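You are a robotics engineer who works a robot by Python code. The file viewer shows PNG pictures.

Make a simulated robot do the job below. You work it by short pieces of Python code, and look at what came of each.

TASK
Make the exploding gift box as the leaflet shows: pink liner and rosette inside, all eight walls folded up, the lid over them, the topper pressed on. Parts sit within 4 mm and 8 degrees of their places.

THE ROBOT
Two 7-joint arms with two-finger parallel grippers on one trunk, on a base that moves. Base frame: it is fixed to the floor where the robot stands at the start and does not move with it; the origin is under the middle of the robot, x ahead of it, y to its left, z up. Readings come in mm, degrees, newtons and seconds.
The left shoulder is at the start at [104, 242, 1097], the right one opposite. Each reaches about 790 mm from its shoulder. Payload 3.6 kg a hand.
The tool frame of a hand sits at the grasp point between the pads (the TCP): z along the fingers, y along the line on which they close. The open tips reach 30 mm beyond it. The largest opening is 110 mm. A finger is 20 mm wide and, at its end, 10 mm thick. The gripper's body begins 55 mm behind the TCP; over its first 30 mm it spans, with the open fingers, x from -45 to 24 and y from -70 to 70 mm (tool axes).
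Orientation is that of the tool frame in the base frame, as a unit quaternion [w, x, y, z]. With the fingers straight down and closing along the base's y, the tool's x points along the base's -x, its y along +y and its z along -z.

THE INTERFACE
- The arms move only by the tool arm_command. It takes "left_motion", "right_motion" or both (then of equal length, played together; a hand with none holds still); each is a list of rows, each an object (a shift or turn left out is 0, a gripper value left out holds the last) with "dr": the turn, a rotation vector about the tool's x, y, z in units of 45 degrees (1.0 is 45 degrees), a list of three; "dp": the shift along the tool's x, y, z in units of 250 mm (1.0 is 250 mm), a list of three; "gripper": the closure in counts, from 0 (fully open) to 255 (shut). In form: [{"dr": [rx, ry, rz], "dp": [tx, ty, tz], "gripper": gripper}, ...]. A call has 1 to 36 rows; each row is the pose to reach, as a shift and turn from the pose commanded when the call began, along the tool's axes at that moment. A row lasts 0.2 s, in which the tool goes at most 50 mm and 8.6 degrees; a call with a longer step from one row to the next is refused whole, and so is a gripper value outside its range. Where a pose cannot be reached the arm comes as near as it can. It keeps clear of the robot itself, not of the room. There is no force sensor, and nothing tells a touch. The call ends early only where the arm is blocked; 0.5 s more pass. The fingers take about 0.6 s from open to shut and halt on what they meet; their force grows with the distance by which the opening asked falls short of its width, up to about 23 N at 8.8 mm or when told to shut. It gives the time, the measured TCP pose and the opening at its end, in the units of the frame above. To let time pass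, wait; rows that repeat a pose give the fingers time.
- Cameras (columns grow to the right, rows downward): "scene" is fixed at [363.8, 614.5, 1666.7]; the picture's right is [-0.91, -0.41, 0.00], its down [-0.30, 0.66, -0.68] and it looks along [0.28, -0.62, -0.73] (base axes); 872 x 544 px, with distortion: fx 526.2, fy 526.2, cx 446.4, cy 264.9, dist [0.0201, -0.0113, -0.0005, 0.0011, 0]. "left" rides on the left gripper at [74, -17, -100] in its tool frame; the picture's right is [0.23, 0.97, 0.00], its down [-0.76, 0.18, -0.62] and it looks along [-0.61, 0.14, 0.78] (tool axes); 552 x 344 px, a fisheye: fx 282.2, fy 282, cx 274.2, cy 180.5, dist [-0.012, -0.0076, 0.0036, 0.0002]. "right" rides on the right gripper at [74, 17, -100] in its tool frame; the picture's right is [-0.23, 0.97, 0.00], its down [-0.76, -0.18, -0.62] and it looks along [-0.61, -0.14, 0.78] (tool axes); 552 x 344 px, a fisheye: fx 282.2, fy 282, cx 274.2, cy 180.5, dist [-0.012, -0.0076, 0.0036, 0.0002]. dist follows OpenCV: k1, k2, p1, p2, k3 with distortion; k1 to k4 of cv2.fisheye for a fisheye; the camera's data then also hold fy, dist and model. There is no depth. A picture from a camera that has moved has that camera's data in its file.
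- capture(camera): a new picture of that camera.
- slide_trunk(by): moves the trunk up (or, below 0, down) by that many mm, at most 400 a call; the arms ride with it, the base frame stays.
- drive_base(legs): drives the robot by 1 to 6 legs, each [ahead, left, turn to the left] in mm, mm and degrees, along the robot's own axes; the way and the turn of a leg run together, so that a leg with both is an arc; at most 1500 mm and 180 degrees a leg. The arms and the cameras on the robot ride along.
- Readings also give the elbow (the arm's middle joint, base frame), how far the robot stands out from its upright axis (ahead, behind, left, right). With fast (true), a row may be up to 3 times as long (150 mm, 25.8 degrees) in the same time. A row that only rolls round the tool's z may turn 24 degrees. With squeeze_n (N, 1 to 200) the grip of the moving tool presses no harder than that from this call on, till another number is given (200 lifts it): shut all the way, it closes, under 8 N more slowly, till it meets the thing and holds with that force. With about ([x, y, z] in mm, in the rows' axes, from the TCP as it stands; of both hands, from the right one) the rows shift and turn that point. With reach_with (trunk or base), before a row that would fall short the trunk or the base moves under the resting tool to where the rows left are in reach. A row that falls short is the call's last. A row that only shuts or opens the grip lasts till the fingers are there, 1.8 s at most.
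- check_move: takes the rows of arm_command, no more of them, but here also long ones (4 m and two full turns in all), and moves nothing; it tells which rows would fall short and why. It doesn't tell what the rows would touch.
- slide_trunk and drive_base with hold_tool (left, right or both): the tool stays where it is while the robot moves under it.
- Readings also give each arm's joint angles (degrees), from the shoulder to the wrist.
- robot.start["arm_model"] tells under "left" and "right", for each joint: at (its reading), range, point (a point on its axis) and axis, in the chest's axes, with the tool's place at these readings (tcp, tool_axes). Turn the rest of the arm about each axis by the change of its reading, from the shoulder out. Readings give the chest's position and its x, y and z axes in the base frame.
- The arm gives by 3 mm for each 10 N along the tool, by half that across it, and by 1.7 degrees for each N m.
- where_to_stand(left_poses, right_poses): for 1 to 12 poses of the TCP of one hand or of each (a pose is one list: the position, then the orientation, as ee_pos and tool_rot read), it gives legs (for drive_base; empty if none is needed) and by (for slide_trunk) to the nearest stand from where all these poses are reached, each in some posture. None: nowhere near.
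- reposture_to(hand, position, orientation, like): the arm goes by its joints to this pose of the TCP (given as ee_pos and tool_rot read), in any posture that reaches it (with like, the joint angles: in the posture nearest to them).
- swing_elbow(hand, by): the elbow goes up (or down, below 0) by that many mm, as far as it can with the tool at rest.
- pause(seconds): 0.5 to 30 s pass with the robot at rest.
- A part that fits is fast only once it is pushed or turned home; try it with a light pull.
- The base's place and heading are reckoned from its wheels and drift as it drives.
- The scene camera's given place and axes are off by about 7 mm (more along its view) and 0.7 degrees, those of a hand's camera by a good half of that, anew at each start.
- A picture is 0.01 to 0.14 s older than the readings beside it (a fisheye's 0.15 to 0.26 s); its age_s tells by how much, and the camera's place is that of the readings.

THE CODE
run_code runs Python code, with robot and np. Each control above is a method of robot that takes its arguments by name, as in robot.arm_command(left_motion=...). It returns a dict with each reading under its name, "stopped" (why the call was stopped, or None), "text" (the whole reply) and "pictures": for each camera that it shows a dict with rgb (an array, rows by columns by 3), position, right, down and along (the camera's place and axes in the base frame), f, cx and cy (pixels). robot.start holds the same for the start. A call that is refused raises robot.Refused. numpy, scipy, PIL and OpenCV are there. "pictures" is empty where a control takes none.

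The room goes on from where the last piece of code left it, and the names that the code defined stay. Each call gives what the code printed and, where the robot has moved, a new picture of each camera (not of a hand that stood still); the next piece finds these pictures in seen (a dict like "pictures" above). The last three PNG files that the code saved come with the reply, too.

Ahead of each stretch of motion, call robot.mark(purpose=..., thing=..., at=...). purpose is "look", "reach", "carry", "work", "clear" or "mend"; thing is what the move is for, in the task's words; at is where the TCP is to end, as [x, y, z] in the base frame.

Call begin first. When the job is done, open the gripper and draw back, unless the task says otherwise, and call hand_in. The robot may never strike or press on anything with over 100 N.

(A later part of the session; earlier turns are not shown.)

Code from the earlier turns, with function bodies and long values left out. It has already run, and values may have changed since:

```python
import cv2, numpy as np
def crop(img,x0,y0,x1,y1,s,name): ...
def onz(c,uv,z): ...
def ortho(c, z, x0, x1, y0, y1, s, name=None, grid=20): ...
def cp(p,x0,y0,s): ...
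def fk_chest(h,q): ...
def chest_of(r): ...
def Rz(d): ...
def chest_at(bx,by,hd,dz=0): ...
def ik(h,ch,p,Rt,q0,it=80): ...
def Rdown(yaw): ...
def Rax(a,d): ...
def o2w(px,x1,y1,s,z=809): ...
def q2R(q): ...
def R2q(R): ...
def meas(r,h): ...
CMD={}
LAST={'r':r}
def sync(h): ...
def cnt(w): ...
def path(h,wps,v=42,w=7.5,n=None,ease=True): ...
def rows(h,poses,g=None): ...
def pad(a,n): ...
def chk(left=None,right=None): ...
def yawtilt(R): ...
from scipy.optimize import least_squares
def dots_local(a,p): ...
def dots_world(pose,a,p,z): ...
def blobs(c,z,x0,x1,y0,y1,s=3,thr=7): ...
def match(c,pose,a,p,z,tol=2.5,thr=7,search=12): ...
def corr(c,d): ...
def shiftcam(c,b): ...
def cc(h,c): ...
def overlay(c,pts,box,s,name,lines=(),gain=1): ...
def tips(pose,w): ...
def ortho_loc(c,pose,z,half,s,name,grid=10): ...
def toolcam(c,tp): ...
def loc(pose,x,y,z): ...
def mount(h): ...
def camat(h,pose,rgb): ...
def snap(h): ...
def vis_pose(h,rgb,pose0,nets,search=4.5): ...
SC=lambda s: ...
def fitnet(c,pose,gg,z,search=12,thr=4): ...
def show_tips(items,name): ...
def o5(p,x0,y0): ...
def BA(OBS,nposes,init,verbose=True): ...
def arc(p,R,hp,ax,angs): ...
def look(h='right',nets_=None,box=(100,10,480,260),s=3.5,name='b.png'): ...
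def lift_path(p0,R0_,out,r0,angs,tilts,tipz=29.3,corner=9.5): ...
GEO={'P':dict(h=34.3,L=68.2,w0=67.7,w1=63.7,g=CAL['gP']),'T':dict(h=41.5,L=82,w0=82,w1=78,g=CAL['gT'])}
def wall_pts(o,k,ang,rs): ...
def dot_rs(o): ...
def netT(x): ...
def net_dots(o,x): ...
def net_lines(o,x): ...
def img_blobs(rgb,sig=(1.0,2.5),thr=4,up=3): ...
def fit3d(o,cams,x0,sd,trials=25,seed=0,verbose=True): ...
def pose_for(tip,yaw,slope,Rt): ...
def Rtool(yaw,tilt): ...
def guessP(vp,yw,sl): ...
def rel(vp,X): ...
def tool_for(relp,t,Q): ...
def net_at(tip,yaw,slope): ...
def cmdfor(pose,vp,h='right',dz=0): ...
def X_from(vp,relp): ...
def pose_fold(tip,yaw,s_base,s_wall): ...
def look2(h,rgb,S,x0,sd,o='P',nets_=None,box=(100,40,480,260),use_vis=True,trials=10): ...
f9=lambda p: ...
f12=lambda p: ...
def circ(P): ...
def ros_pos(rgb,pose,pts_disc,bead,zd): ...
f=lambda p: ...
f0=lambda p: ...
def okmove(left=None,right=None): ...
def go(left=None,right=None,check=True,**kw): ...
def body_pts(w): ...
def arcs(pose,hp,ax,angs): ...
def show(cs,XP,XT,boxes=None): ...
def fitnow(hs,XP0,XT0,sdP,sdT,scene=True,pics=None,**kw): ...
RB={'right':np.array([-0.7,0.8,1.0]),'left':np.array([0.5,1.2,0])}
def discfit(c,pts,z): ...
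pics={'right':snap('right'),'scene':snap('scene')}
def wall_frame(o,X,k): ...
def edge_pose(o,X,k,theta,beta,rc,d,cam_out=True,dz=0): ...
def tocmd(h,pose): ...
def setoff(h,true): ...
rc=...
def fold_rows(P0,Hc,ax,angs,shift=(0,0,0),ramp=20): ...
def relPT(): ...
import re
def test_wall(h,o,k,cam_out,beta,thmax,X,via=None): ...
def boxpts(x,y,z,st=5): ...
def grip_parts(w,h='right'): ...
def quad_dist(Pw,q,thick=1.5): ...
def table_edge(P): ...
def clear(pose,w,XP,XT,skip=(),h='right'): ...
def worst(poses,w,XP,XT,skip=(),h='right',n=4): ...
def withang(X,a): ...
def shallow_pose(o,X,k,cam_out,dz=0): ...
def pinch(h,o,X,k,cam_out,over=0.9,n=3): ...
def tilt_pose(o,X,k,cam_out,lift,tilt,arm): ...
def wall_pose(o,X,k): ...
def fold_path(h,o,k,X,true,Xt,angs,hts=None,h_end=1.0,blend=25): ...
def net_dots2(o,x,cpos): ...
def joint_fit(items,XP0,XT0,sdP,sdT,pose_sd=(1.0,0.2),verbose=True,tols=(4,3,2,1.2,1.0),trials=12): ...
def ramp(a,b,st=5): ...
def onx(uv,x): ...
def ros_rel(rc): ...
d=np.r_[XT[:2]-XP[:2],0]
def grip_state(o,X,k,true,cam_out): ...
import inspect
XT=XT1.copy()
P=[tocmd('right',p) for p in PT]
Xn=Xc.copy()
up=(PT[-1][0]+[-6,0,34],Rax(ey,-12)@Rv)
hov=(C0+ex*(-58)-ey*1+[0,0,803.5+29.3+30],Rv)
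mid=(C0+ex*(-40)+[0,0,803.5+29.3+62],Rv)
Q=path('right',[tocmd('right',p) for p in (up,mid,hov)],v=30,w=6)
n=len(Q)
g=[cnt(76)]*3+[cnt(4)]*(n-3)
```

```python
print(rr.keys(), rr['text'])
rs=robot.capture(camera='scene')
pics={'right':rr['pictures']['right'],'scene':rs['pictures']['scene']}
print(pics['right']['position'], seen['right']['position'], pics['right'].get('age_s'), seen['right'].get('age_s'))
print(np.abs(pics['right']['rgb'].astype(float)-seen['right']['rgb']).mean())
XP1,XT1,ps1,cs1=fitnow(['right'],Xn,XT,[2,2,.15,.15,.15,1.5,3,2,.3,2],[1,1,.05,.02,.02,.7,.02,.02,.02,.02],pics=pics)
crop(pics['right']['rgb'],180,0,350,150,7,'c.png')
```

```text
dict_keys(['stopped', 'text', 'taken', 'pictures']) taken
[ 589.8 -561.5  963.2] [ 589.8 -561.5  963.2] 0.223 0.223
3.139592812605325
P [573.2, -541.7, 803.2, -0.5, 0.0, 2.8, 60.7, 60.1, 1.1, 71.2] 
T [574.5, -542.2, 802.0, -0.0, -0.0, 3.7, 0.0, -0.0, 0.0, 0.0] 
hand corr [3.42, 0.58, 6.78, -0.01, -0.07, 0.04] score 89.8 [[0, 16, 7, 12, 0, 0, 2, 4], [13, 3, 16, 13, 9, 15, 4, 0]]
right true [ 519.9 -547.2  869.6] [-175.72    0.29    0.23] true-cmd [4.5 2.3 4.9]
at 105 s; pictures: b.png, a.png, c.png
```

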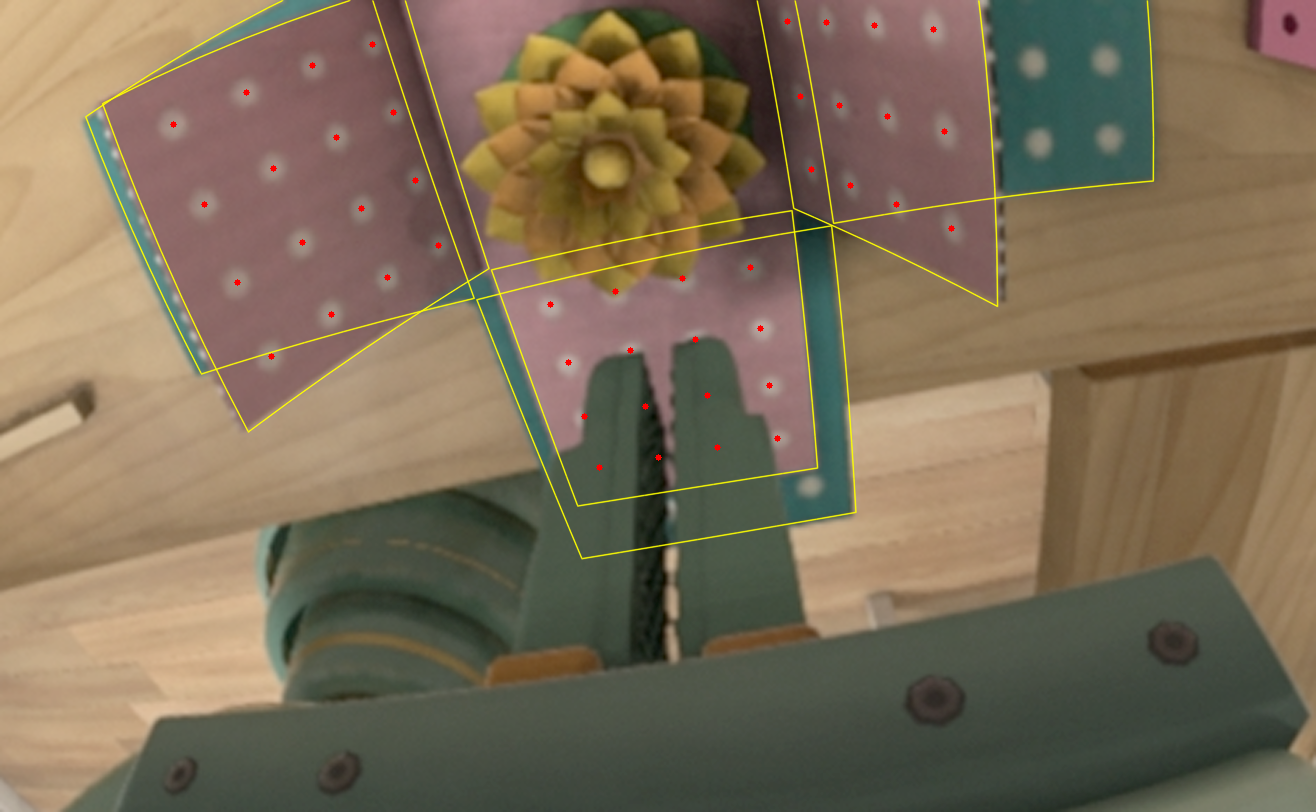

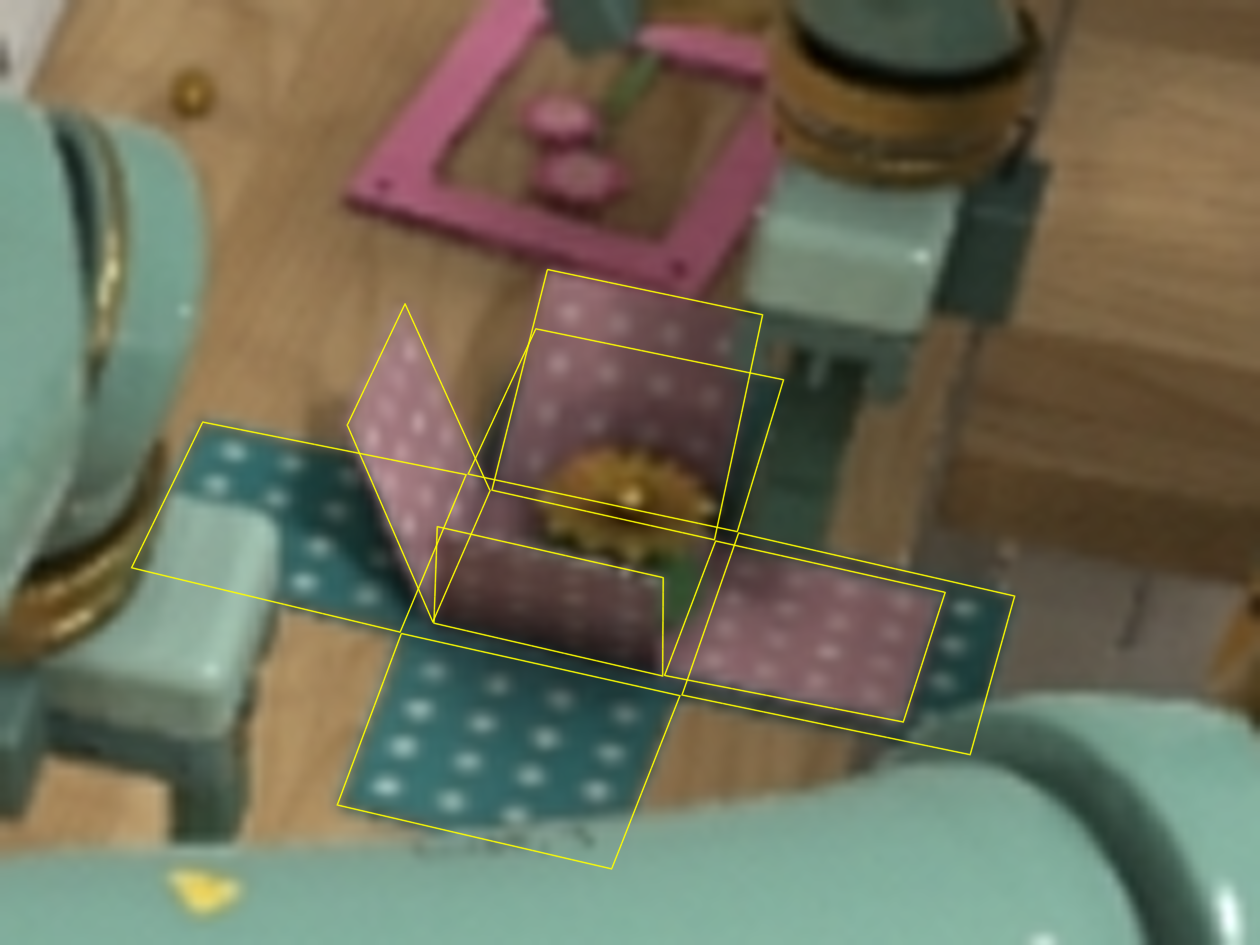

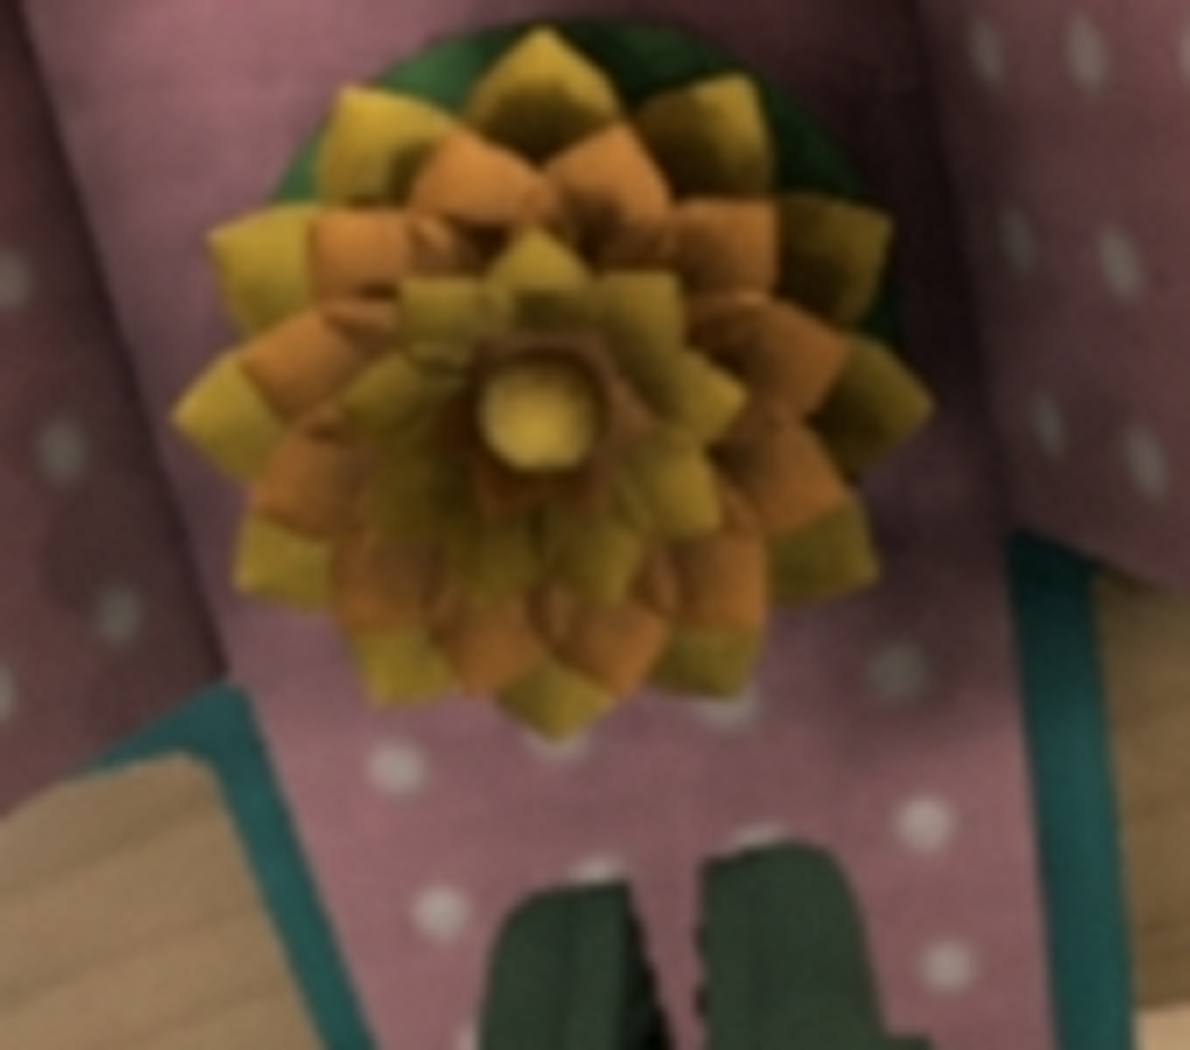

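```python
c=cs1[0]
tips=cp([(540,28),(745,76),(890,220),(934,403),(876,580),(742,696),(556,742),(382,704),(236,582),(171,418),(207,238),(343,87)],180,0,7)
def tipfit(c,tips,z0=829.5):
    out=[]
    for z in (z0-3,z0,z0+3):
        D=onz(c,tips,z)[:,:2]; s=least_squares(lambda x:np.linalg.norm(D-x[:2],axis=1)-x[2],[D[:,0].mean(),D[:,1].mean(),26]); out.append(s.x); print(z,s.x.round(1),np.abs(s.fun).max().round(1))
    return out[1]
XP=XP1.copy(); XT=XT1.copy(); relPT()
rc=tipfit(c,tips); ros_rel(rc)
d=discfit(c,cp([(270,200),(310,140),(375,80),(450,38),(600,18),(680,32),(800,115),(860,195),(897,320)],180,0,7),805); ros_rel(d)
ros_rel(onz(c,cp([(538,415)],180,0,7),835)[0])
```

```text
Traceback (most recent call last):
  File "code101", line 2, in <module>
    tips=cp([(540,28),(745,76),(890,220),(934,403),(876,580),(742,696),(556,742),(382,704),(236,582),(171,418),(207,238),(343,87)],180,0,7)
  File "code3", line 2, in cp
    def cp(p,x0,y0,s): return np.array([(p[0]+.5)/s-.5+x0,(p[1]+.5)/s-.5+y0])
                                         ~~~~^~~
TypeError: can only concatenate tuple (not "float") to tuple
at 105 s; pictures: none, as the robot has not moved
```

```python
def cps(L,x0,y0,s): return np.array([cp(p,x0,y0,s) for p in L])
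tips=cps([(540,28),(745,76),(890,220),(934,403),(876,580),(742,696),(556,742),(382,704),(236,582),(171,418),(207,238),(343,87)],180,0,7)
def tipfit(c,tips,z0=829.5):
    out=[]
    for z in (z0-3,z0,z0+3):
        D=onz(c,tips,z)[:,:2]; s=least_squares(lambda x:np.linalg.norm(D-x[:2],axis=1)-x[2],[D[:,0].mean(),D[:,1].mean(),26]); out.append(s.x); print(z,s.x.round(1),np.abs(s.fun).max().round(1))
    return out[1]
XP=XP1.copy(); XT=XT1.copy(); relPT()
rc=tipfit(c,tips); ros_rel(rc)
d=discfit(c,cps([(270,200),(310,140),(375,80),(450,38),(600,18),(680,32),(800,115),(860,195),(897,320)],180,0,7),805); ros_rel(d)
ros_rel(onz(c,cps([(538,415)],180,0,7),835)[0])
print((Rz(-XP[5])@(onz(c,tips,829.5)-XP[:3]).T).T.round(1))
```

```text
pink rel teal [-1.2  0.7  1.1] -0.8
826.5 [ 562.4 -543.3   27.7] 0.2
829.5 [ 563.1 -543.6   27.1] 0.2
832.5 [ 563.7 -543.9   26.5] 0.2
rosette rel pink [-10.2  -1.5]
rosette rel pink [-10.4  -1.2]
rosette rel pink [-10.1  -1.1]
[[ 16.2  -6.9  26.3]
 [ 10.  -19.5  26.3]
 [ -2.  -27.2  26.3]
 [-15.8 -28.   26.3]
 [-28.5 -21.6  26.3]
 [-35.8 -10.2  26.3]
 [-36.6   4.3  26.3]
 [-30.6  16.4  26.3]
 [-18.3  24.3  26.3]
 [ -4.8  25.3  26.3]
 [  7.5  18.9  26.3]
 [ 15.5   6.9  26.3]]
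at 105 s; pictures: none, as the robot has not moved
```

```python
true=(meas(LAST['r'],'right')[0]+RB['right'],meas(LAST['r'],'right')[1]); setoff('right',true)
def inP(x,y,z,X=None):
    X=XP if X is None else X
    v=Rz(X[5])@np.array([x,y,0.]); return np.array([X[0]+v[0],X[1]+v[1],z])
Rv=Rdown(180+XP[5])
W=[(inP(-55,-3.5,850),Rv),(inP(-53,-3.5,840),Rv),(inP(-50,-3.4,837.2),Rv),(inP(-47,-3.1,836.8),Rv),(inP(-44,-2.8,836.8),Rv),(inP(-41,-2.4,836.8),Rv),(inP(-38.5,-2.1,836.8),Rv),(inP(-37,-1.9,836.8),Rv),(inP(-36.3,-1.8,836.8),Rv),(inP(-36.3,-1.8,836.8),Rv)]
robot.mark(purpose='mend',thing='rosette',at=[float(x) for x in W[-1][0]])
r=go(right=[tocmd('right',p) for p in W])
```

```text
off right [ 1.1  1.8 -1.9] [ 0.18 -0.05 -0.25]
right t 107.3 pos [ 537.2 -545.8  836.3] err [ 1.2  1.2 -2.4] rot err [0.2 0.2 0. ] w 4.0 q [75.2, 35.1, -73.2, 119.6, 114.6, -125.8, -78.0] elb [375.6, -779.9, 983.2]
at 107 s; pictures: scene, right
```

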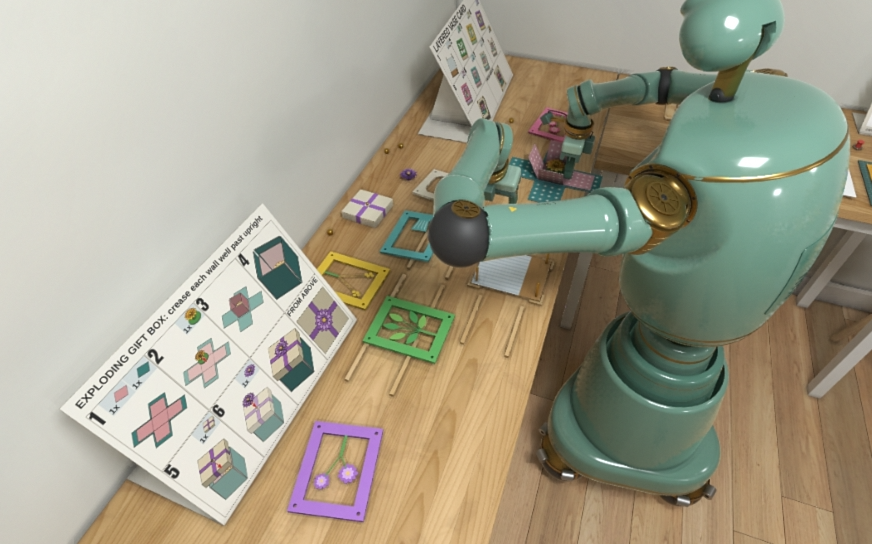

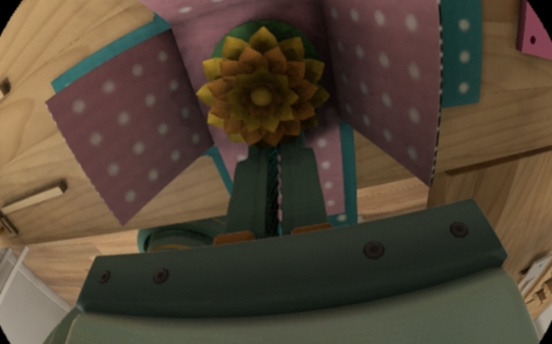

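```python
XP1,XT1,ps1,cs1=fitnow(['right'],XP,XT,[2,2,.15,.15,.15,1.5,2,1,.3,1],[1,1,.05,.02,.02,.7,.02,.02,.02,.02])
crop(seen['right']['rgb'],180,0,350,160,7,'c.png')
```

```text
P [573.4, -541.8, 802.9, -0.6, 0.1, 2.8, 60.8, 60.2, 1.2, 70.9] 
T [574.5, -542.2, 802.0, -0.0, 0.0, 3.6, 0.0, -0.0, 0.0, 0.0] 
hand corr [0.59, 0.57, 0.53, 0.11, -0.07, 0.05] score 79.8 [[1, 16, 5, 16, 0, 0, 1, 3], [13, 2, 14, 6, 9, 15, 4, 0]]
right true [ 537.1 -544.4  837.8] [-176.86   -0.16    0.1 ] true-cmd [ 1.1  2.6 -0.8]
at 107 s; pictures: b.png, a.png, c.png
```

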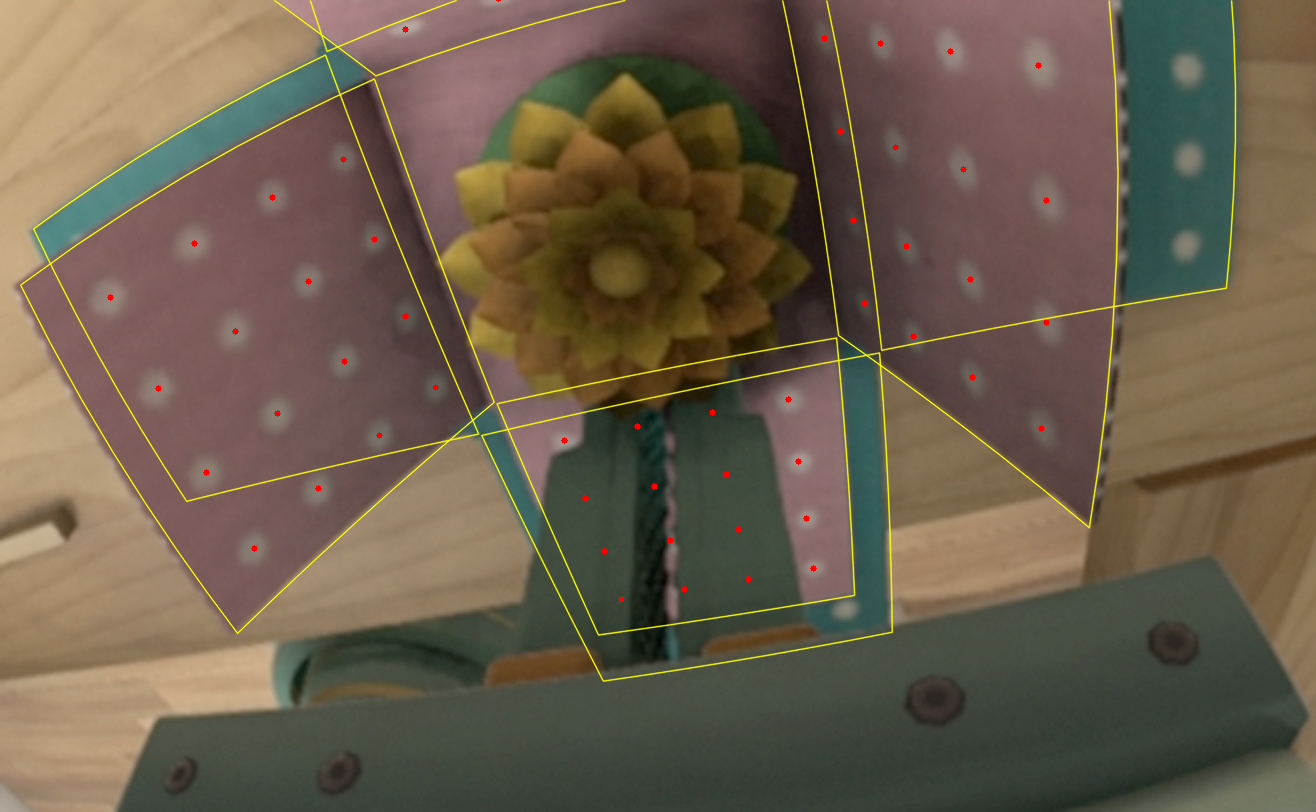

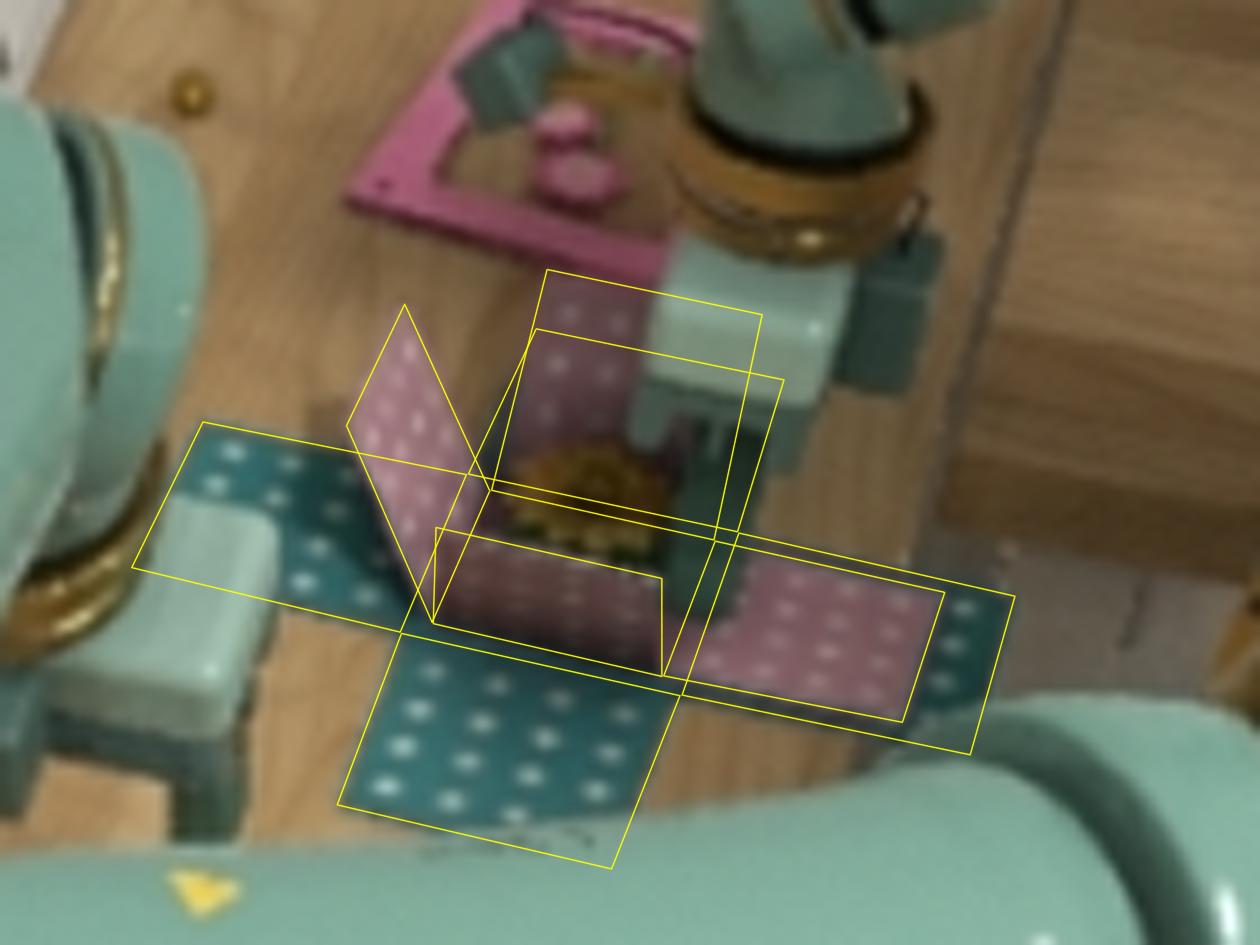

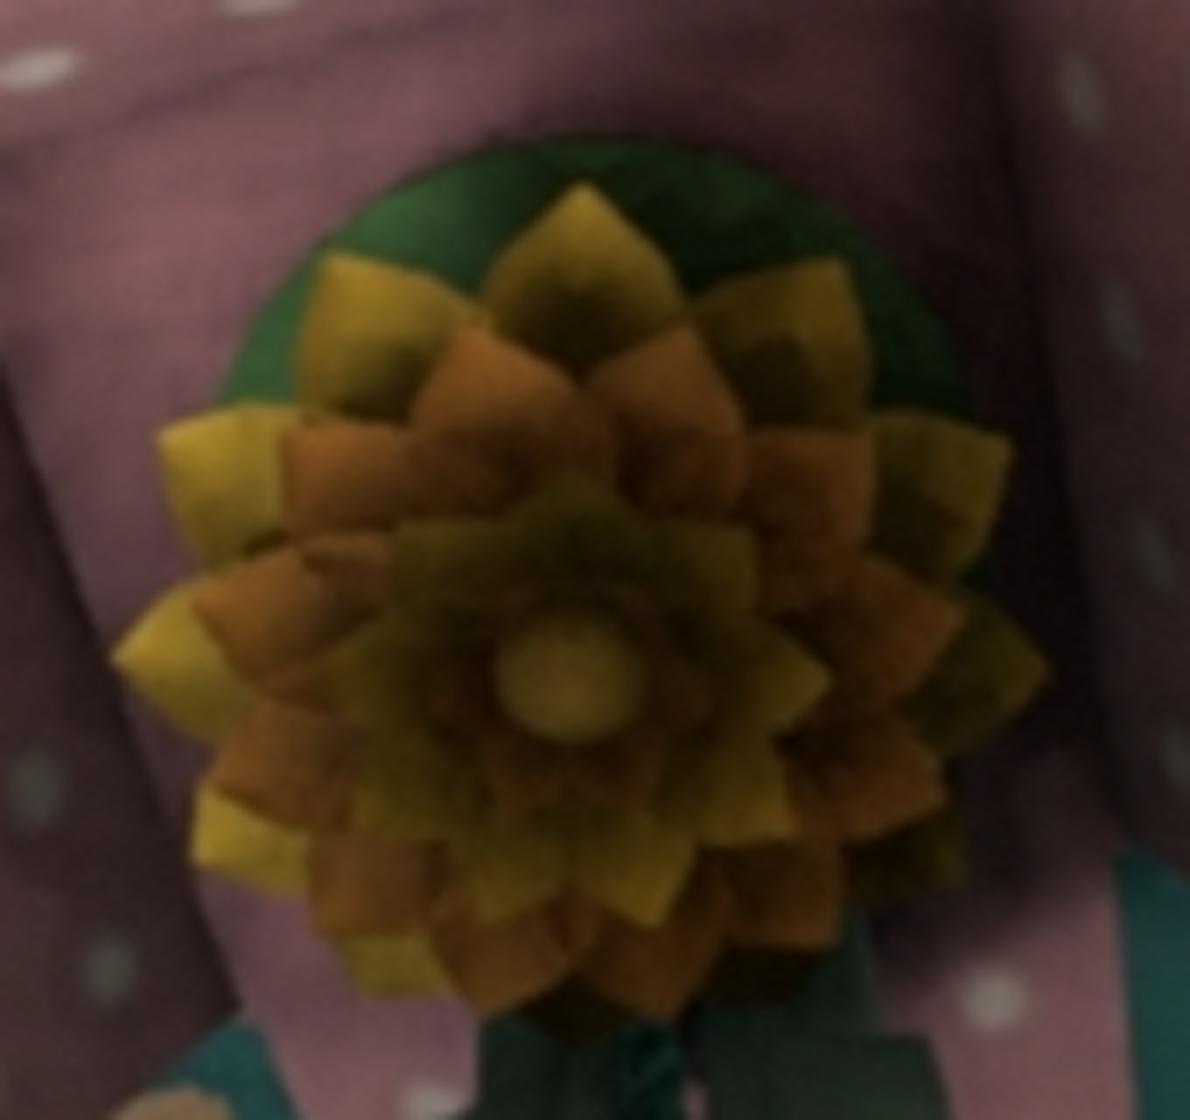

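```python
XP=XP1.copy(); XT=XT1.copy(); relPT(); c=cs1[0]
tips=cps([(583,182),(840,257),(1014,442),(1052,668),(965,872),(362,998),(190,860),(110,660),(157,432),(322,251)],180,0,7)
rc=tipfit(c,tips); ros_rel(rc)
d=discfit(c,cps([(222,395),(262,308),(345,222),(450,160),(590,134),(720,148),(800,190),(900,270),(968,385)],180,0,7),805); ros_rel(d)
true=(0.5*(ps1[0][0]+meas(LAST['r'],'right')[0]+RB['right']),ps1[0][1]); setoff('right',true)
XP[2:5]=[803.5,0,0]; XP[8]=0
def reach_test(h,poses,labels,other=None):
    kw={h+'_motion':rows(h,[tocmd(h,q) for q in poses])}
    if other is not None:
        o='left' if h=='right' else 'right'; kw[o+'_motion']=rows(o,pad(other,len(poses)))
    t=robot.check_move(**kw)['text']; m=re.search(r'rows? ([\d, ]+) \(',t)
    if t.startswith('every'): return 'OK'
    return ([labels[int(i)-1] for i in m.group(1).split(',')] if m else ''),t[:400]
for out_t,beta in ((25,40),(28,45),(30,48),(33,50)):
    P=[shallow_pose('P',XP,2,False)]; lab=['pinch']
    for f in (.33,.66,1): P.append(tilt_pose('P',XP,2,False,30*f,out_t*f,118)); lab.append(f'out{out_t*f:.0f}')
    for th in (30,45,60,75,85,90,94,98): P.append(edge_pose('P',XP,2,th,beta,47.5,2.5,False,dz=1)); lab.append(f'th{th}')
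    print(out_t,beta,reach_test('right',P,lab),worst(P[4:],63.5,XP,XT,skip=[('P',2)]))
```

```text
pink rel teal [-1.   0.5  0.9] -0.9
826.5 [ 571.  -543.3   28.1] 0.2
829.5 [ 572.1 -543.6   27.3] 0.2
832.5 [ 573.2 -544.    26.5] 0.2
rosette rel pink [-1.4 -1.8]
rosette rel pink [-1.1 -2.1]
off right [ 0.8  2.3 -1.1] [0.28 0.11 0.06]
25 40 (['out25', 'th30', 'th85', 'th90', 'th94', 'th98'], 'right hand would fall short: row 4, 5, 9, 10, 11, 12 (row 4: joint 4 at its end (1 is at the shoulder); short by 9.0 mm and 9.0 degrees; another posture of the arm reaches the last pose; with reach_with the robot looks for a place from which the rows are in reach)') [('finger-P3', (7.1, 7)), ('finger-P1', (17.3, 7)), ('finger-table', (20.5, 0)), ('finger-ros', (21.9, 7))]
28 45 (['out18', 'out28', 'th30', 'th90', 'th94', 'th98'], 'right hand would fall short: row 3, 4, 5, 10, 11, 12 (row 3: joint 4 at its end (1 is at the shoulder); short by 3.0 mm and 2.0 degrees; another posture of the arm reaches the last pose; with reach_with the robot looks for a place from which the rows are in reach)') [('finger-P3', (7.8, 7)), ('finger-P1', (17.3, 7)), ('finger-table', (18.8, 0)), ('finger-ros', (22.0, 7))]
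30 48 (['out20', 'out30', 'th30', 'th90', 'th94', 'th98'], 'right hand would fall short: row 3, 4, 5, 10, 11, 12 (row 3: joint 4 at its end (1 is at the shoulder); short by 4.0 mm and 4.0 degrees; another posture of the arm reaches the last pose; with reach_with the robot looks for a place from which the rows are in reach)') [('finger-P3', (8.2, 7)), ('finger-P1', (17.3, 7)), ('finger-table', (17.9, 0)), ('finger-ros', (22.0, 7))]
33 50 (['out22', 'out33', 'th30', 'th90', 'th94', 'th98'], 'right hand would fall short: row 3, 4, 5, 10, 11, 12 (row 3: joint 4 at its end (1 is at the shoulder); short by 5.0 mm and 6.0 degrees; another posture of the arm reaches the last pose; with reach_with the robot looks for a place from which the rows are in reach)') [('finger-P3', (8.5, 7)), ('finger-table', (17.2, 0)), ('finger-P1', (17.4, 7)), ('finger-ros', (22.0, 7))]
at 107 s; pictures: scene
```

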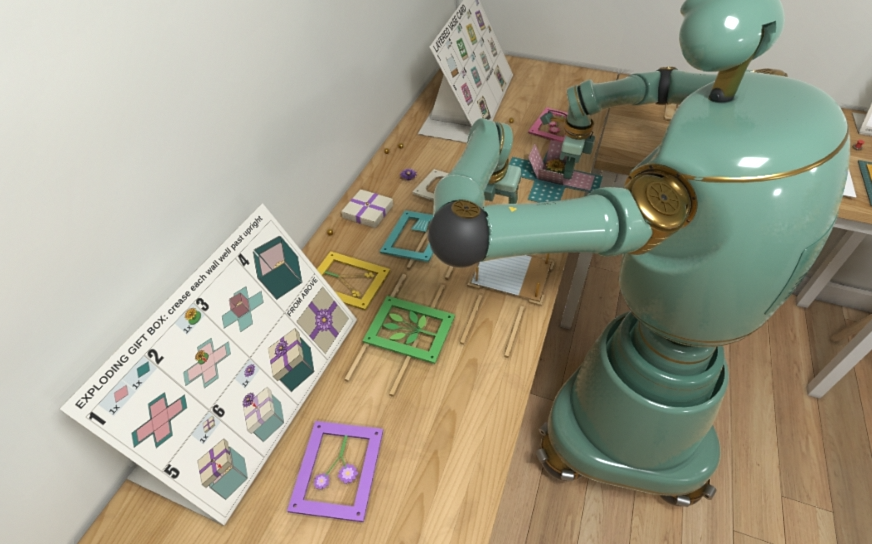

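```python
def near_seq(o,X,cam_out,out_t,beta,thmax,k=2):
    rc=GEO[o]['L']-20.5
    s=shallow_pose(o,X,k,cam_out)
    P=[(s[0]+[0,0,110],s[1]),s]; lab=['app','pinch']
    for f in (.33,.66,1): P.append(tilt_pose(o,X,k,cam_out,28*f,out_t*f,118)); lab.append(f'out{out_t*f:.0f}')
    for th in list(range(30,int(thmax)-3,12))+[thmax]: P.append(edge_pose(o,X,k,th,beta,rc,2.5,cam_out,dz=1)); lab.append(f'th{th}')
    return P,lab
away=[(CMD['right'][0]+[-20,0,0],CMD['right'][1]),(np.array([520,-600,960.]),CMD['right'][1]),(np.array([520,-800,960.]),Rdown(170))]
for cam_out in (False,True):
    P,lab=near_seq('P',XP,cam_out,32,46,98)
    pre=[CMD['left'],CMD['left'],CMD['left'],(np.array([560,-400,960.]),Rdown(94+(45 if not cam_out else -45)))]
    print('left cam_out',cam_out,reach_test('left',pre+P,['pre']*4+lab,other=away))
def shifted(P,dx,dy,dh=0,dz=0):
    b=np.array([173.2,-297.4,0]); Q=Rz(-dh)
    return [(b+Q@(p-b-np.array([dx,dy,dz])),Q@R) for p,R in P]
P,lab=near_seq('P',XP,False,32,46,98)
for d in [(-60,0,0,0),(-100,0,0,0),(0,0,0,80),(0,0,0,150),(-50,0,0,100),(-50,0,0,180),(0,100,0,0),(0,100,0,100),(0,0,18,0),(0,0,-18,0)]:
    x=reach_test('right',shifted(P,*d),lab); print(d,x if x=='OK' else (x[0],x[1][x[1].find('('):][:80]))
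```

```text
left cam_out False (['out32'], 'left hand would fall short: row 9 (row 9: joint 2, 5 at its end (1 is at the shoulder); short by 2.0 mm and 3.0 degrees; another posture of the arm reaches the last pose; with reach_with the robot looks for a place from which the rows are in reach)')
left cam_out True (['out32'], 'left hand would fall short: row 9 (row 9: joint 2, 5 at its end (1 is at the shoulder); short by 2.0 mm and 3.0 degrees; another posture of the arm reaches the last pose; with reach_with the robot looks for a place from which the rows are in reach)')
(-60, 0, 0, 0) (['th90', 'th98'], '(row 11: joint 5 at its end (1 is at the shoulder); short by 12.0 mm and 9.0 deg')
(-100, 0, 0, 0) (['th90', 'th98'], '(row 11: joint 5 at its end (1 is at the shoulder); short by 14.0 mm and 11.0 de')
(0, 0, 0, 80) (['th98'], '(row 12: joint 5 at its end (1 is at the shoulder); short by 8.0 mm and 6.0 degr')
(0, 0, 0, 150) OK
(-50, 0, 0, 100) (['th98'], '(row 12: joint 5 at its end (1 is at the shoulder); short by 8.0 mm and 7.0 degr')
(-50, 0, 0, 180) (['th98'], '(row 12: the arm is stretched; short by 10.0 mm and 8.0 degrees; the last pose i')
(0, 100, 0, 0) (['out32', 'th30', 'th90', 'th98'], '(row 5: joint 4 at its end (1 is at the shoulder); short by 6.0 mm and 9.0 degre')
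(0, 100, 0, 100) (['th98'], '(row 12: joint 5 at its end (1 is at the shoulder); short by 4.0 mm and 3.0 degr')
(0, 0, 18, 0) (['app', 'pinch', 'out11', 'out21', 'out32', 'th30', 'th42', 'th54', 'th98'], '(row 1: joint 4 at its end (1 is at the shoulder); short by 56.0 mm and 5.0 degr')
(0, 0, -18, 0) (['th90', 'th98'], '(row 11: joint 5 at its end (1 is at the shoulder); short by 13.0 mm and 10.0 de')
at 107 s; pictures: scene
```

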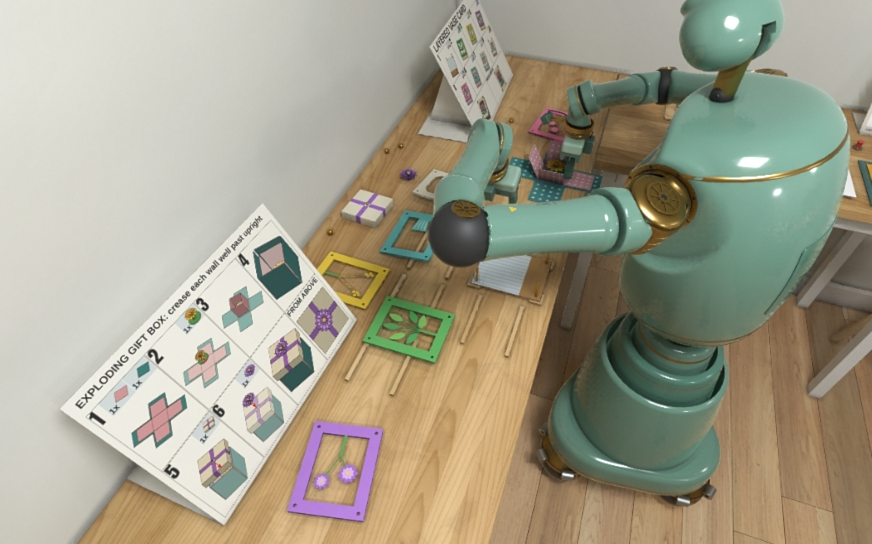

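```python
def lean_limits(h,o,X,k,cam_out,d=(0,0,0,0),pre=[],other=None,beta=48):
    s=shallow_pose(o,X,k,cam_out); rc=GEO[o]['L']-20.5
    A=[(s[0]+[0,0,110],s[1]),s]
    outs=list(range(16,52,4)); P=A+[tilt_pose(o,X,k,cam_out,min(28,t),t,118) for t in outs]
    x=reach_test(h,pre+shifted(P,*d),['pre']*len(pre)+['app','pinch']+outs,other)
    ins=list(range(30,76,4)); P=A+[edge_pose(o,X,k,beta,beta,rc,2.5,cam_out)]+[edge_pose(o,X,k,min(beta+t,100),min(beta+t,100)-t,rc,2.5,cam_out) for t in ins]
    y=reach_test(h,pre+shifted(P,*d),['pre']*len(pre)+['app','pinch','0']+ins,other)
    return ('out',x if x=='OK' else x[0][:2],'in',y if y=='OK' else y[0][:2])
for dz in (0,60,100,130,160,200):
    pre=[CMD['left'],CMD['left'],CMD['left'],(np.array([560,-400,960.]),Rdown(139))]
    print(dz,'R',lean_limits('right','P',XP,2,False,(0,0,0,dz)),lean_limits('right','T',XT,2,False,(0,0,0,dz)))
    print(dz,'L',lean_limits('left','P',XP,2,False,(0,0,0,dz),pre,away),lean_limits('left','T',XT,2,False,(0,0,0,dz),pre,away))
```

```text
0 R ('out', [20, 24], 'in', [42, 46]) ('out', [16, 20], 'in', [42, 46])
0 L ('out', [32, 36], 'in', [70, 74]) ('out', [28, 32], 'in', [74])
60 R ('out', [32, 36], 'in', [50, 54]) ('out', [24, 28], 'in', [46, 50])
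60 L ('out', [32, 36], 'in', [62, 66]) ('out', [28, 32], 'in', [66, 70])
100 R ('out', 'OK', 'in', [54, 58]) ('out', 'OK', 'in', [50, 54])
100 L ('out', [32, 36], 'in', [54, 58]) ('out', [28, 32], 'in', [58, 62])
130 R ('out', 'OK', 'in', [54, 58]) ('out', 'OK', 'in', [54, 58])
130 L ('out', [32, 36], 'in', [50, 54]) ('out', [24, 28], 'in', [54, 58])
160 R ('out', 'OK', 'in', [58, 62]) ('out', 'OK', 'in', [58, 62])
160 L ('out', [28, 32], 'in', [46, 50]) ('out', [24, 28], 'in', [50, 54])
200 R ('out', 'OK', 'in', [58, 62]) ('out', 'OK', 'in', [58, 62])
200 L ('out', [28, 32], 'in', [42, 46]) ('out', [24, 28], 'in', [46, 50])
at 107 s; pictures: scene
```

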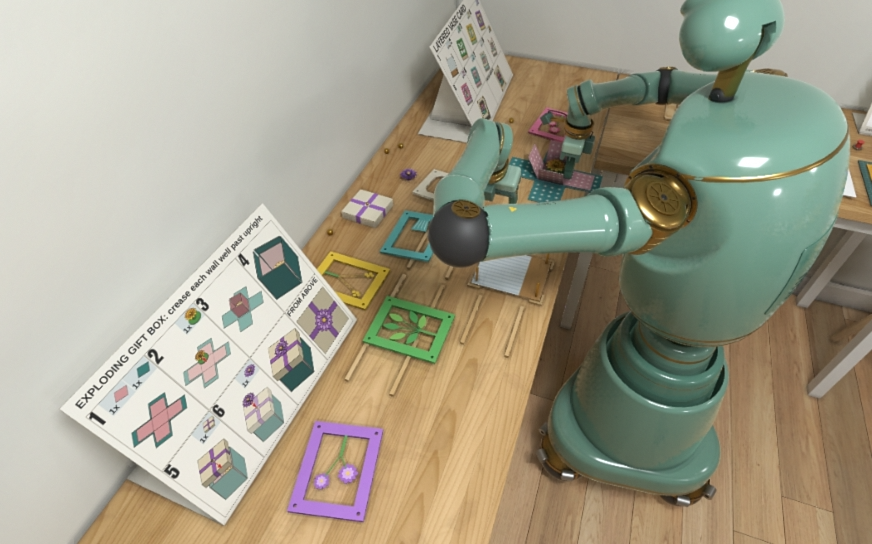

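```python
Rv=Rdown(180+XP[5])
s=shallow_pose('P',XP,2,False,dz=16)
W=[(inP(-35.0,-1.3,836.8),Rv),(inP(-34.7,-1.2,836.8),Rv),(inP(-40,-1.2,838),Rv),(inP(-56,-1,842),Rv),(inP(-76,-.5,846),Rv),(inP(-89,0,848),Rv),s,s]
g=[None,None,None,None,cnt(40),cnt(74),cnt(74),cnt(74)]
robot.mark(purpose='reach',thing='near wall of the pink liner',at=[float(x) for x in shallow_pose('P',XP,2,False)[0]])
r=go(right=[tocmd('right',p) for p in W],gr=g)
r=robot.slide_trunk(by=140,hold_tool='right'); LAST['r']=r
print(r['text'])
```

```text
right t 109.0 pos [ 481.4 -545.6  847.4] err [ 1.6  2.9 -2.1] rot err [ 0.2 -0.1 -0.2] w 73.9 q [76.6, 41.3, -75.9, 132.8, 116.2, -124.7, -69.8] elb [353.2, -802.6, 995.8]
time: 111.7
left_ee_pos: [640.7, -231.0, 1074.6]
left_tool_rot: [0.118, 0.72, -0.672, 0.128]
left_width: 76.5
left_joint angles: [93.4, 61.8, -84.7, 122.1, -112.2, 87.1, -33.0]
left_elbow: [550.0, 109.7, 1237.2]
right_ee_pos: [481.9, -545.9, 846.9]
right_tool_rot: [-0.001, 1.0, 0.022, -0.002]
right_width: 73.9
right_joint angles: [49.8, 36.3, -74.0, 110.7, 87.1, -109.6, -96.6]
right_elbow: [281.9, -756.7, 1055.5]
trunk travel left (down, up): [-359.0, 404.0]
robot x, y, heading: [173.2, -297.4, -18.5]
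stands out: [477.0, 290.0, 569.0, 472.0]
chest position: [209.9, -304.5, 1243.9]
chest axes: [[0.9438, -0.3145, -0.1019], [0.3162, 0.9487, 0.0], [0.0966, -0.0322, 0.9948]]
at 112 s; pictures: scene, right, left
```

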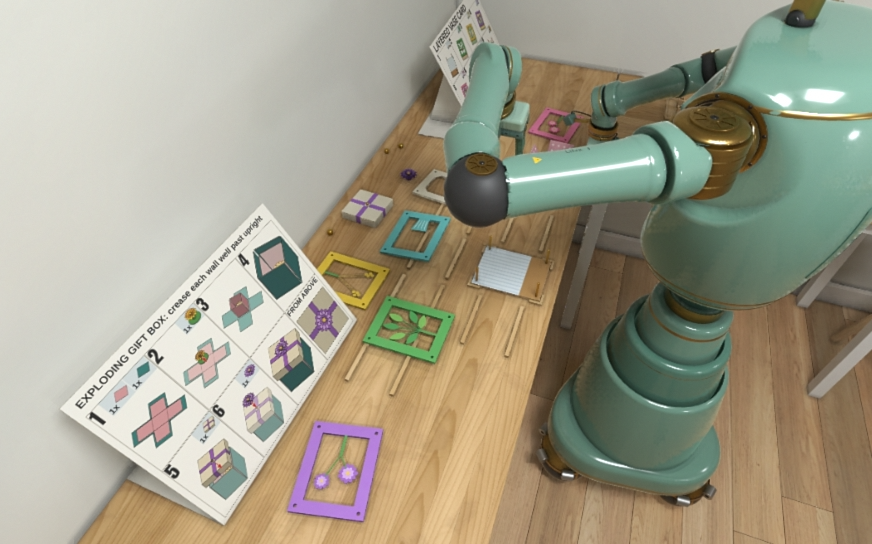

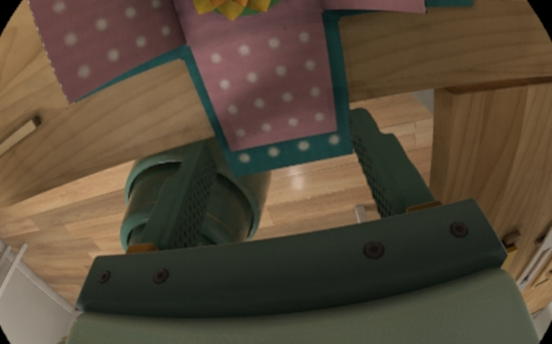

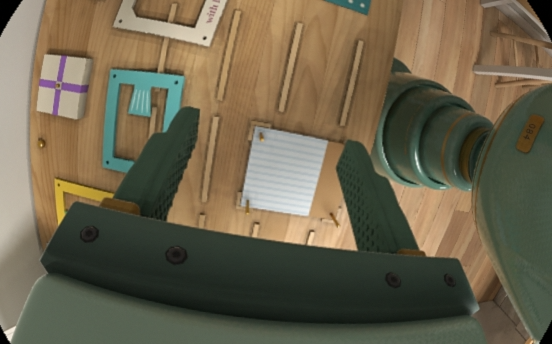

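```python
sync('left')
XP1,XT1,ps1,cs1=fitnow(['right'],XP,XT,[.7,.7,.15,.15,.15,.7,.3,1,.3,1],[.3,.3,.05,.02,.02,.3,.02,.02,.02,.02],scene=False)
setoff('right',ps1[0])
print('P',lean_limits('right','P',XP,2,False),'T',lean_limits('right','T',XT,2,False))
for out_t,beta in ((38,52),(42,55),(45,58)):
    P,lab=near_seq('P',XP,False,out_t,beta,98)
    print(out_t,beta,reach_test('right',P[1:],lab[1:]),worst(P[5:],63.5,XP,XT,skip=[('P',2)]))
```

```text
P [574.4, -542.0, 803.5, -0.0, 0.0, 2.6, 60.8, 60.6, 0.8, 70.9] 
T [574.4, -542.2, 802.0, -0.0, 0.0, 3.5, 0.0, -0.0, 0.0, 0.0] 
hand corr [-0.38, -0.34, 0.57, 0.08, -0.39, 0.05] score 22.3 [[0, 9, 16, 0, 0, 0, 3, 0]]
right true [ 480.8 -545.4  848.5] [-177.43    0.16    0.19] true-cmd [ 1.1  3.1 -1. ]
off right [ 1.1  3.1 -1. ] [ 0.47 -0.05 -0.13]
P ('out', 'OK', 'in', [54, 58]) T ('out', 'OK', 'in', [54, 58])
38 52 OK [('finger-P3', (8.7, 6)), ('finger-table', (16.7, 0)), ('finger-P1', (17.5, 6)), ('finger-ros', (22.1, 6))]
42 55 OK [('finger-P3', (8.7, 6)), ('finger-table', (15.8, 0)), ('finger-P1', (17.5, 6)), ('finger-ros', (22.1, 6))]
45 58 OK [('finger-P3', (8.7, 6)), ('finger-table', (14.9, 0)), ('finger-P1', (17.5, 6)), ('finger-ros', (22.1, 6))]
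at 112 s; pictures: scene, b.png
```

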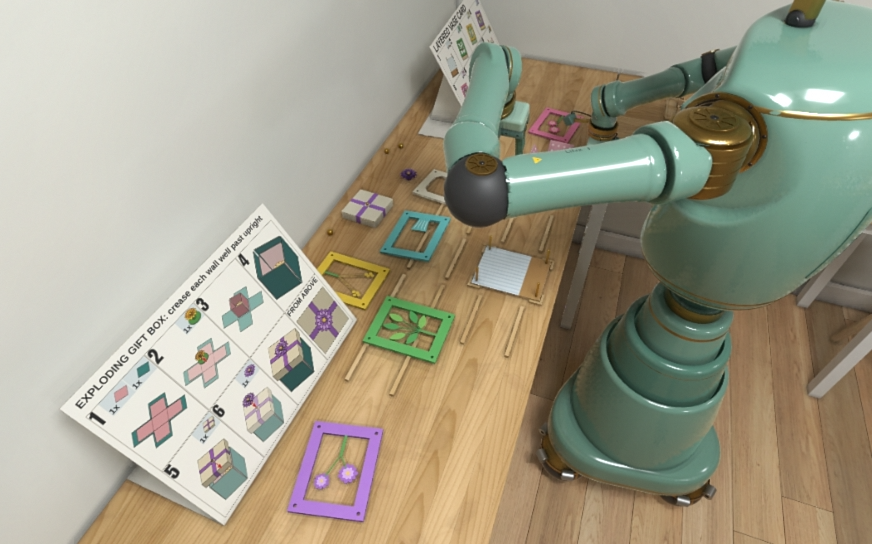

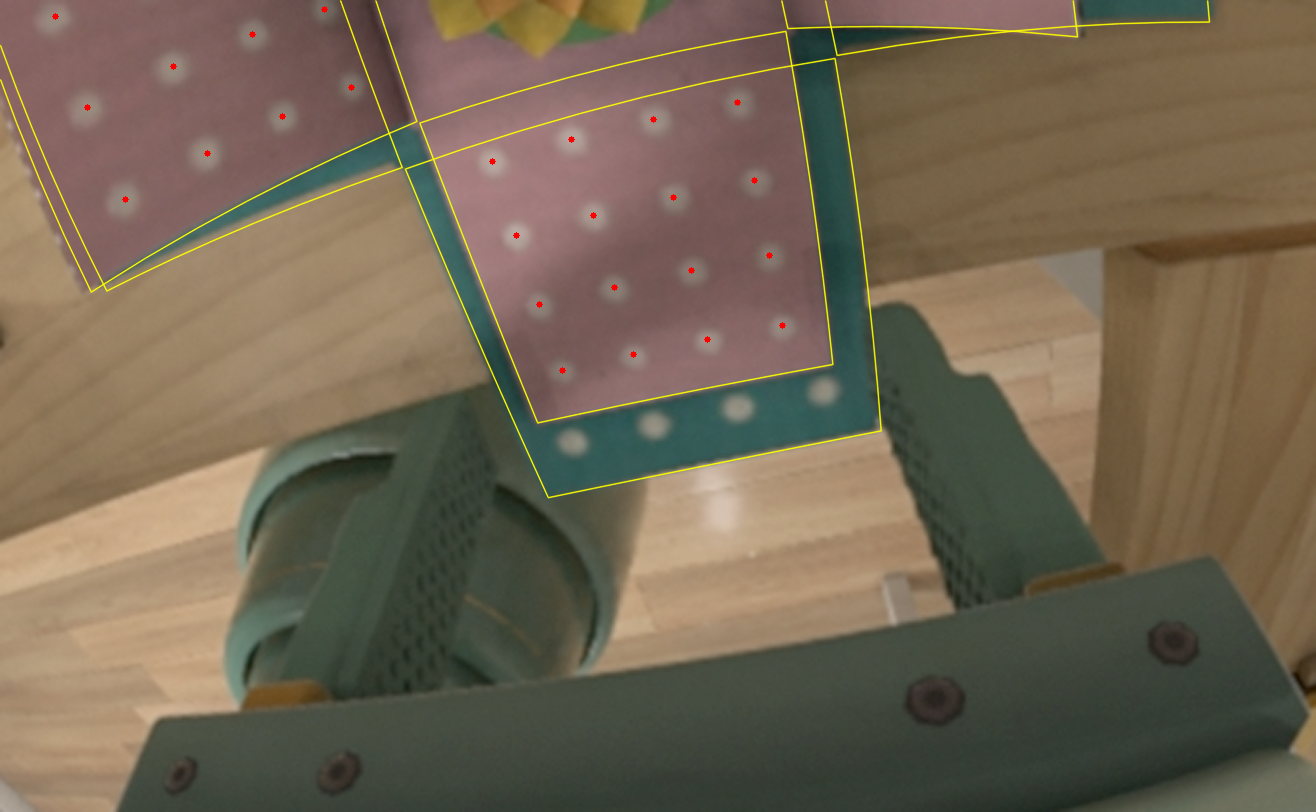

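```python
XP=XP1.copy(); XP[8]=0; XT=XT1.copy()
s=shallow_pose('P',XP,2,False,dz=4)
Lp=path('left',[(np.array([690,-225,925.]),CMD['left'][1])],v=36)
Rp=path('right',[tocmd('right',s)],n=len(Lp))
print(len(Lp))
r=go(left=Lp+Lp[-1:],right=Rp)
```

```text
6
left t 113.3 pos [ 690.6 -224.5  927.4] err [0.6 0.5 2.4] rot err [0. 0. 0.] w 76.5 q [76.0, 56.4, -89.6, 104.9, -116.9, 68.3, -38.8] elb [556.2, 88.0, 1173.8]
right t 113.3 pos [ 482.2 -548.1  834.8] err [ 1.8  1.1 -2.6] rot err [ 0.  -0.3 -0.1] w 73.9 q [48.7, 35.8, -74.3, 109.3, 84.7, -108.2, -97.9] elb [280.9, -747.7, 1052.6]
at 113 s; pictures: scene, right, left
```

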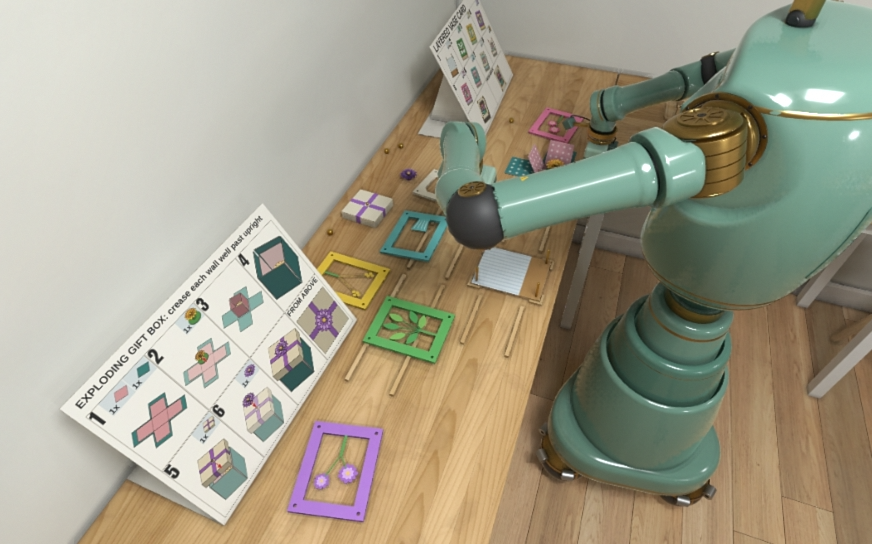

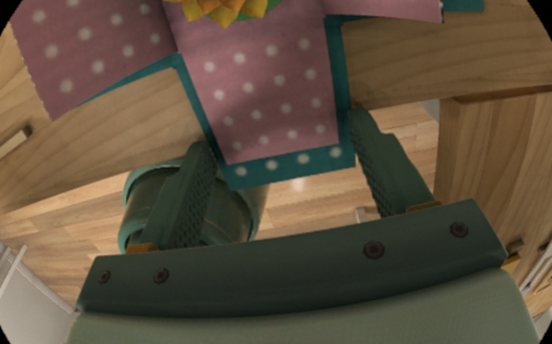

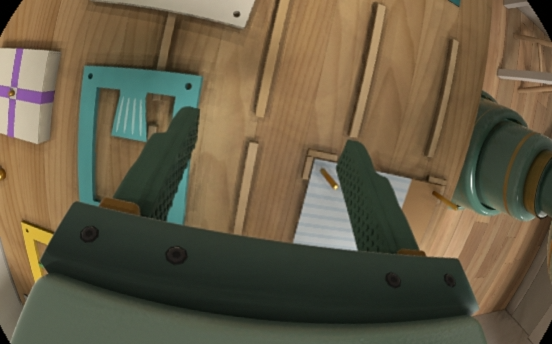

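```python
robot.mark(purpose='look',thing='gift box',at=[float(x) for x in CMD['left'][0]])
r=robot.swing_elbow(hand='left',by=-110); LAST['r']=r
print(r['left_elbow'],r['left_ee_pos'],r['left_joint angles'],r['right_ee_pos'])
```

```text
[512.1, 68.6, 1065.6] [690.6, -224.3, 927.7] [40.2, 45.6, -40.5, 104.6, -145.1, 100.0, -58.8] [482.6, -547.9, 834.5]
at 115 s; pictures: scene
```

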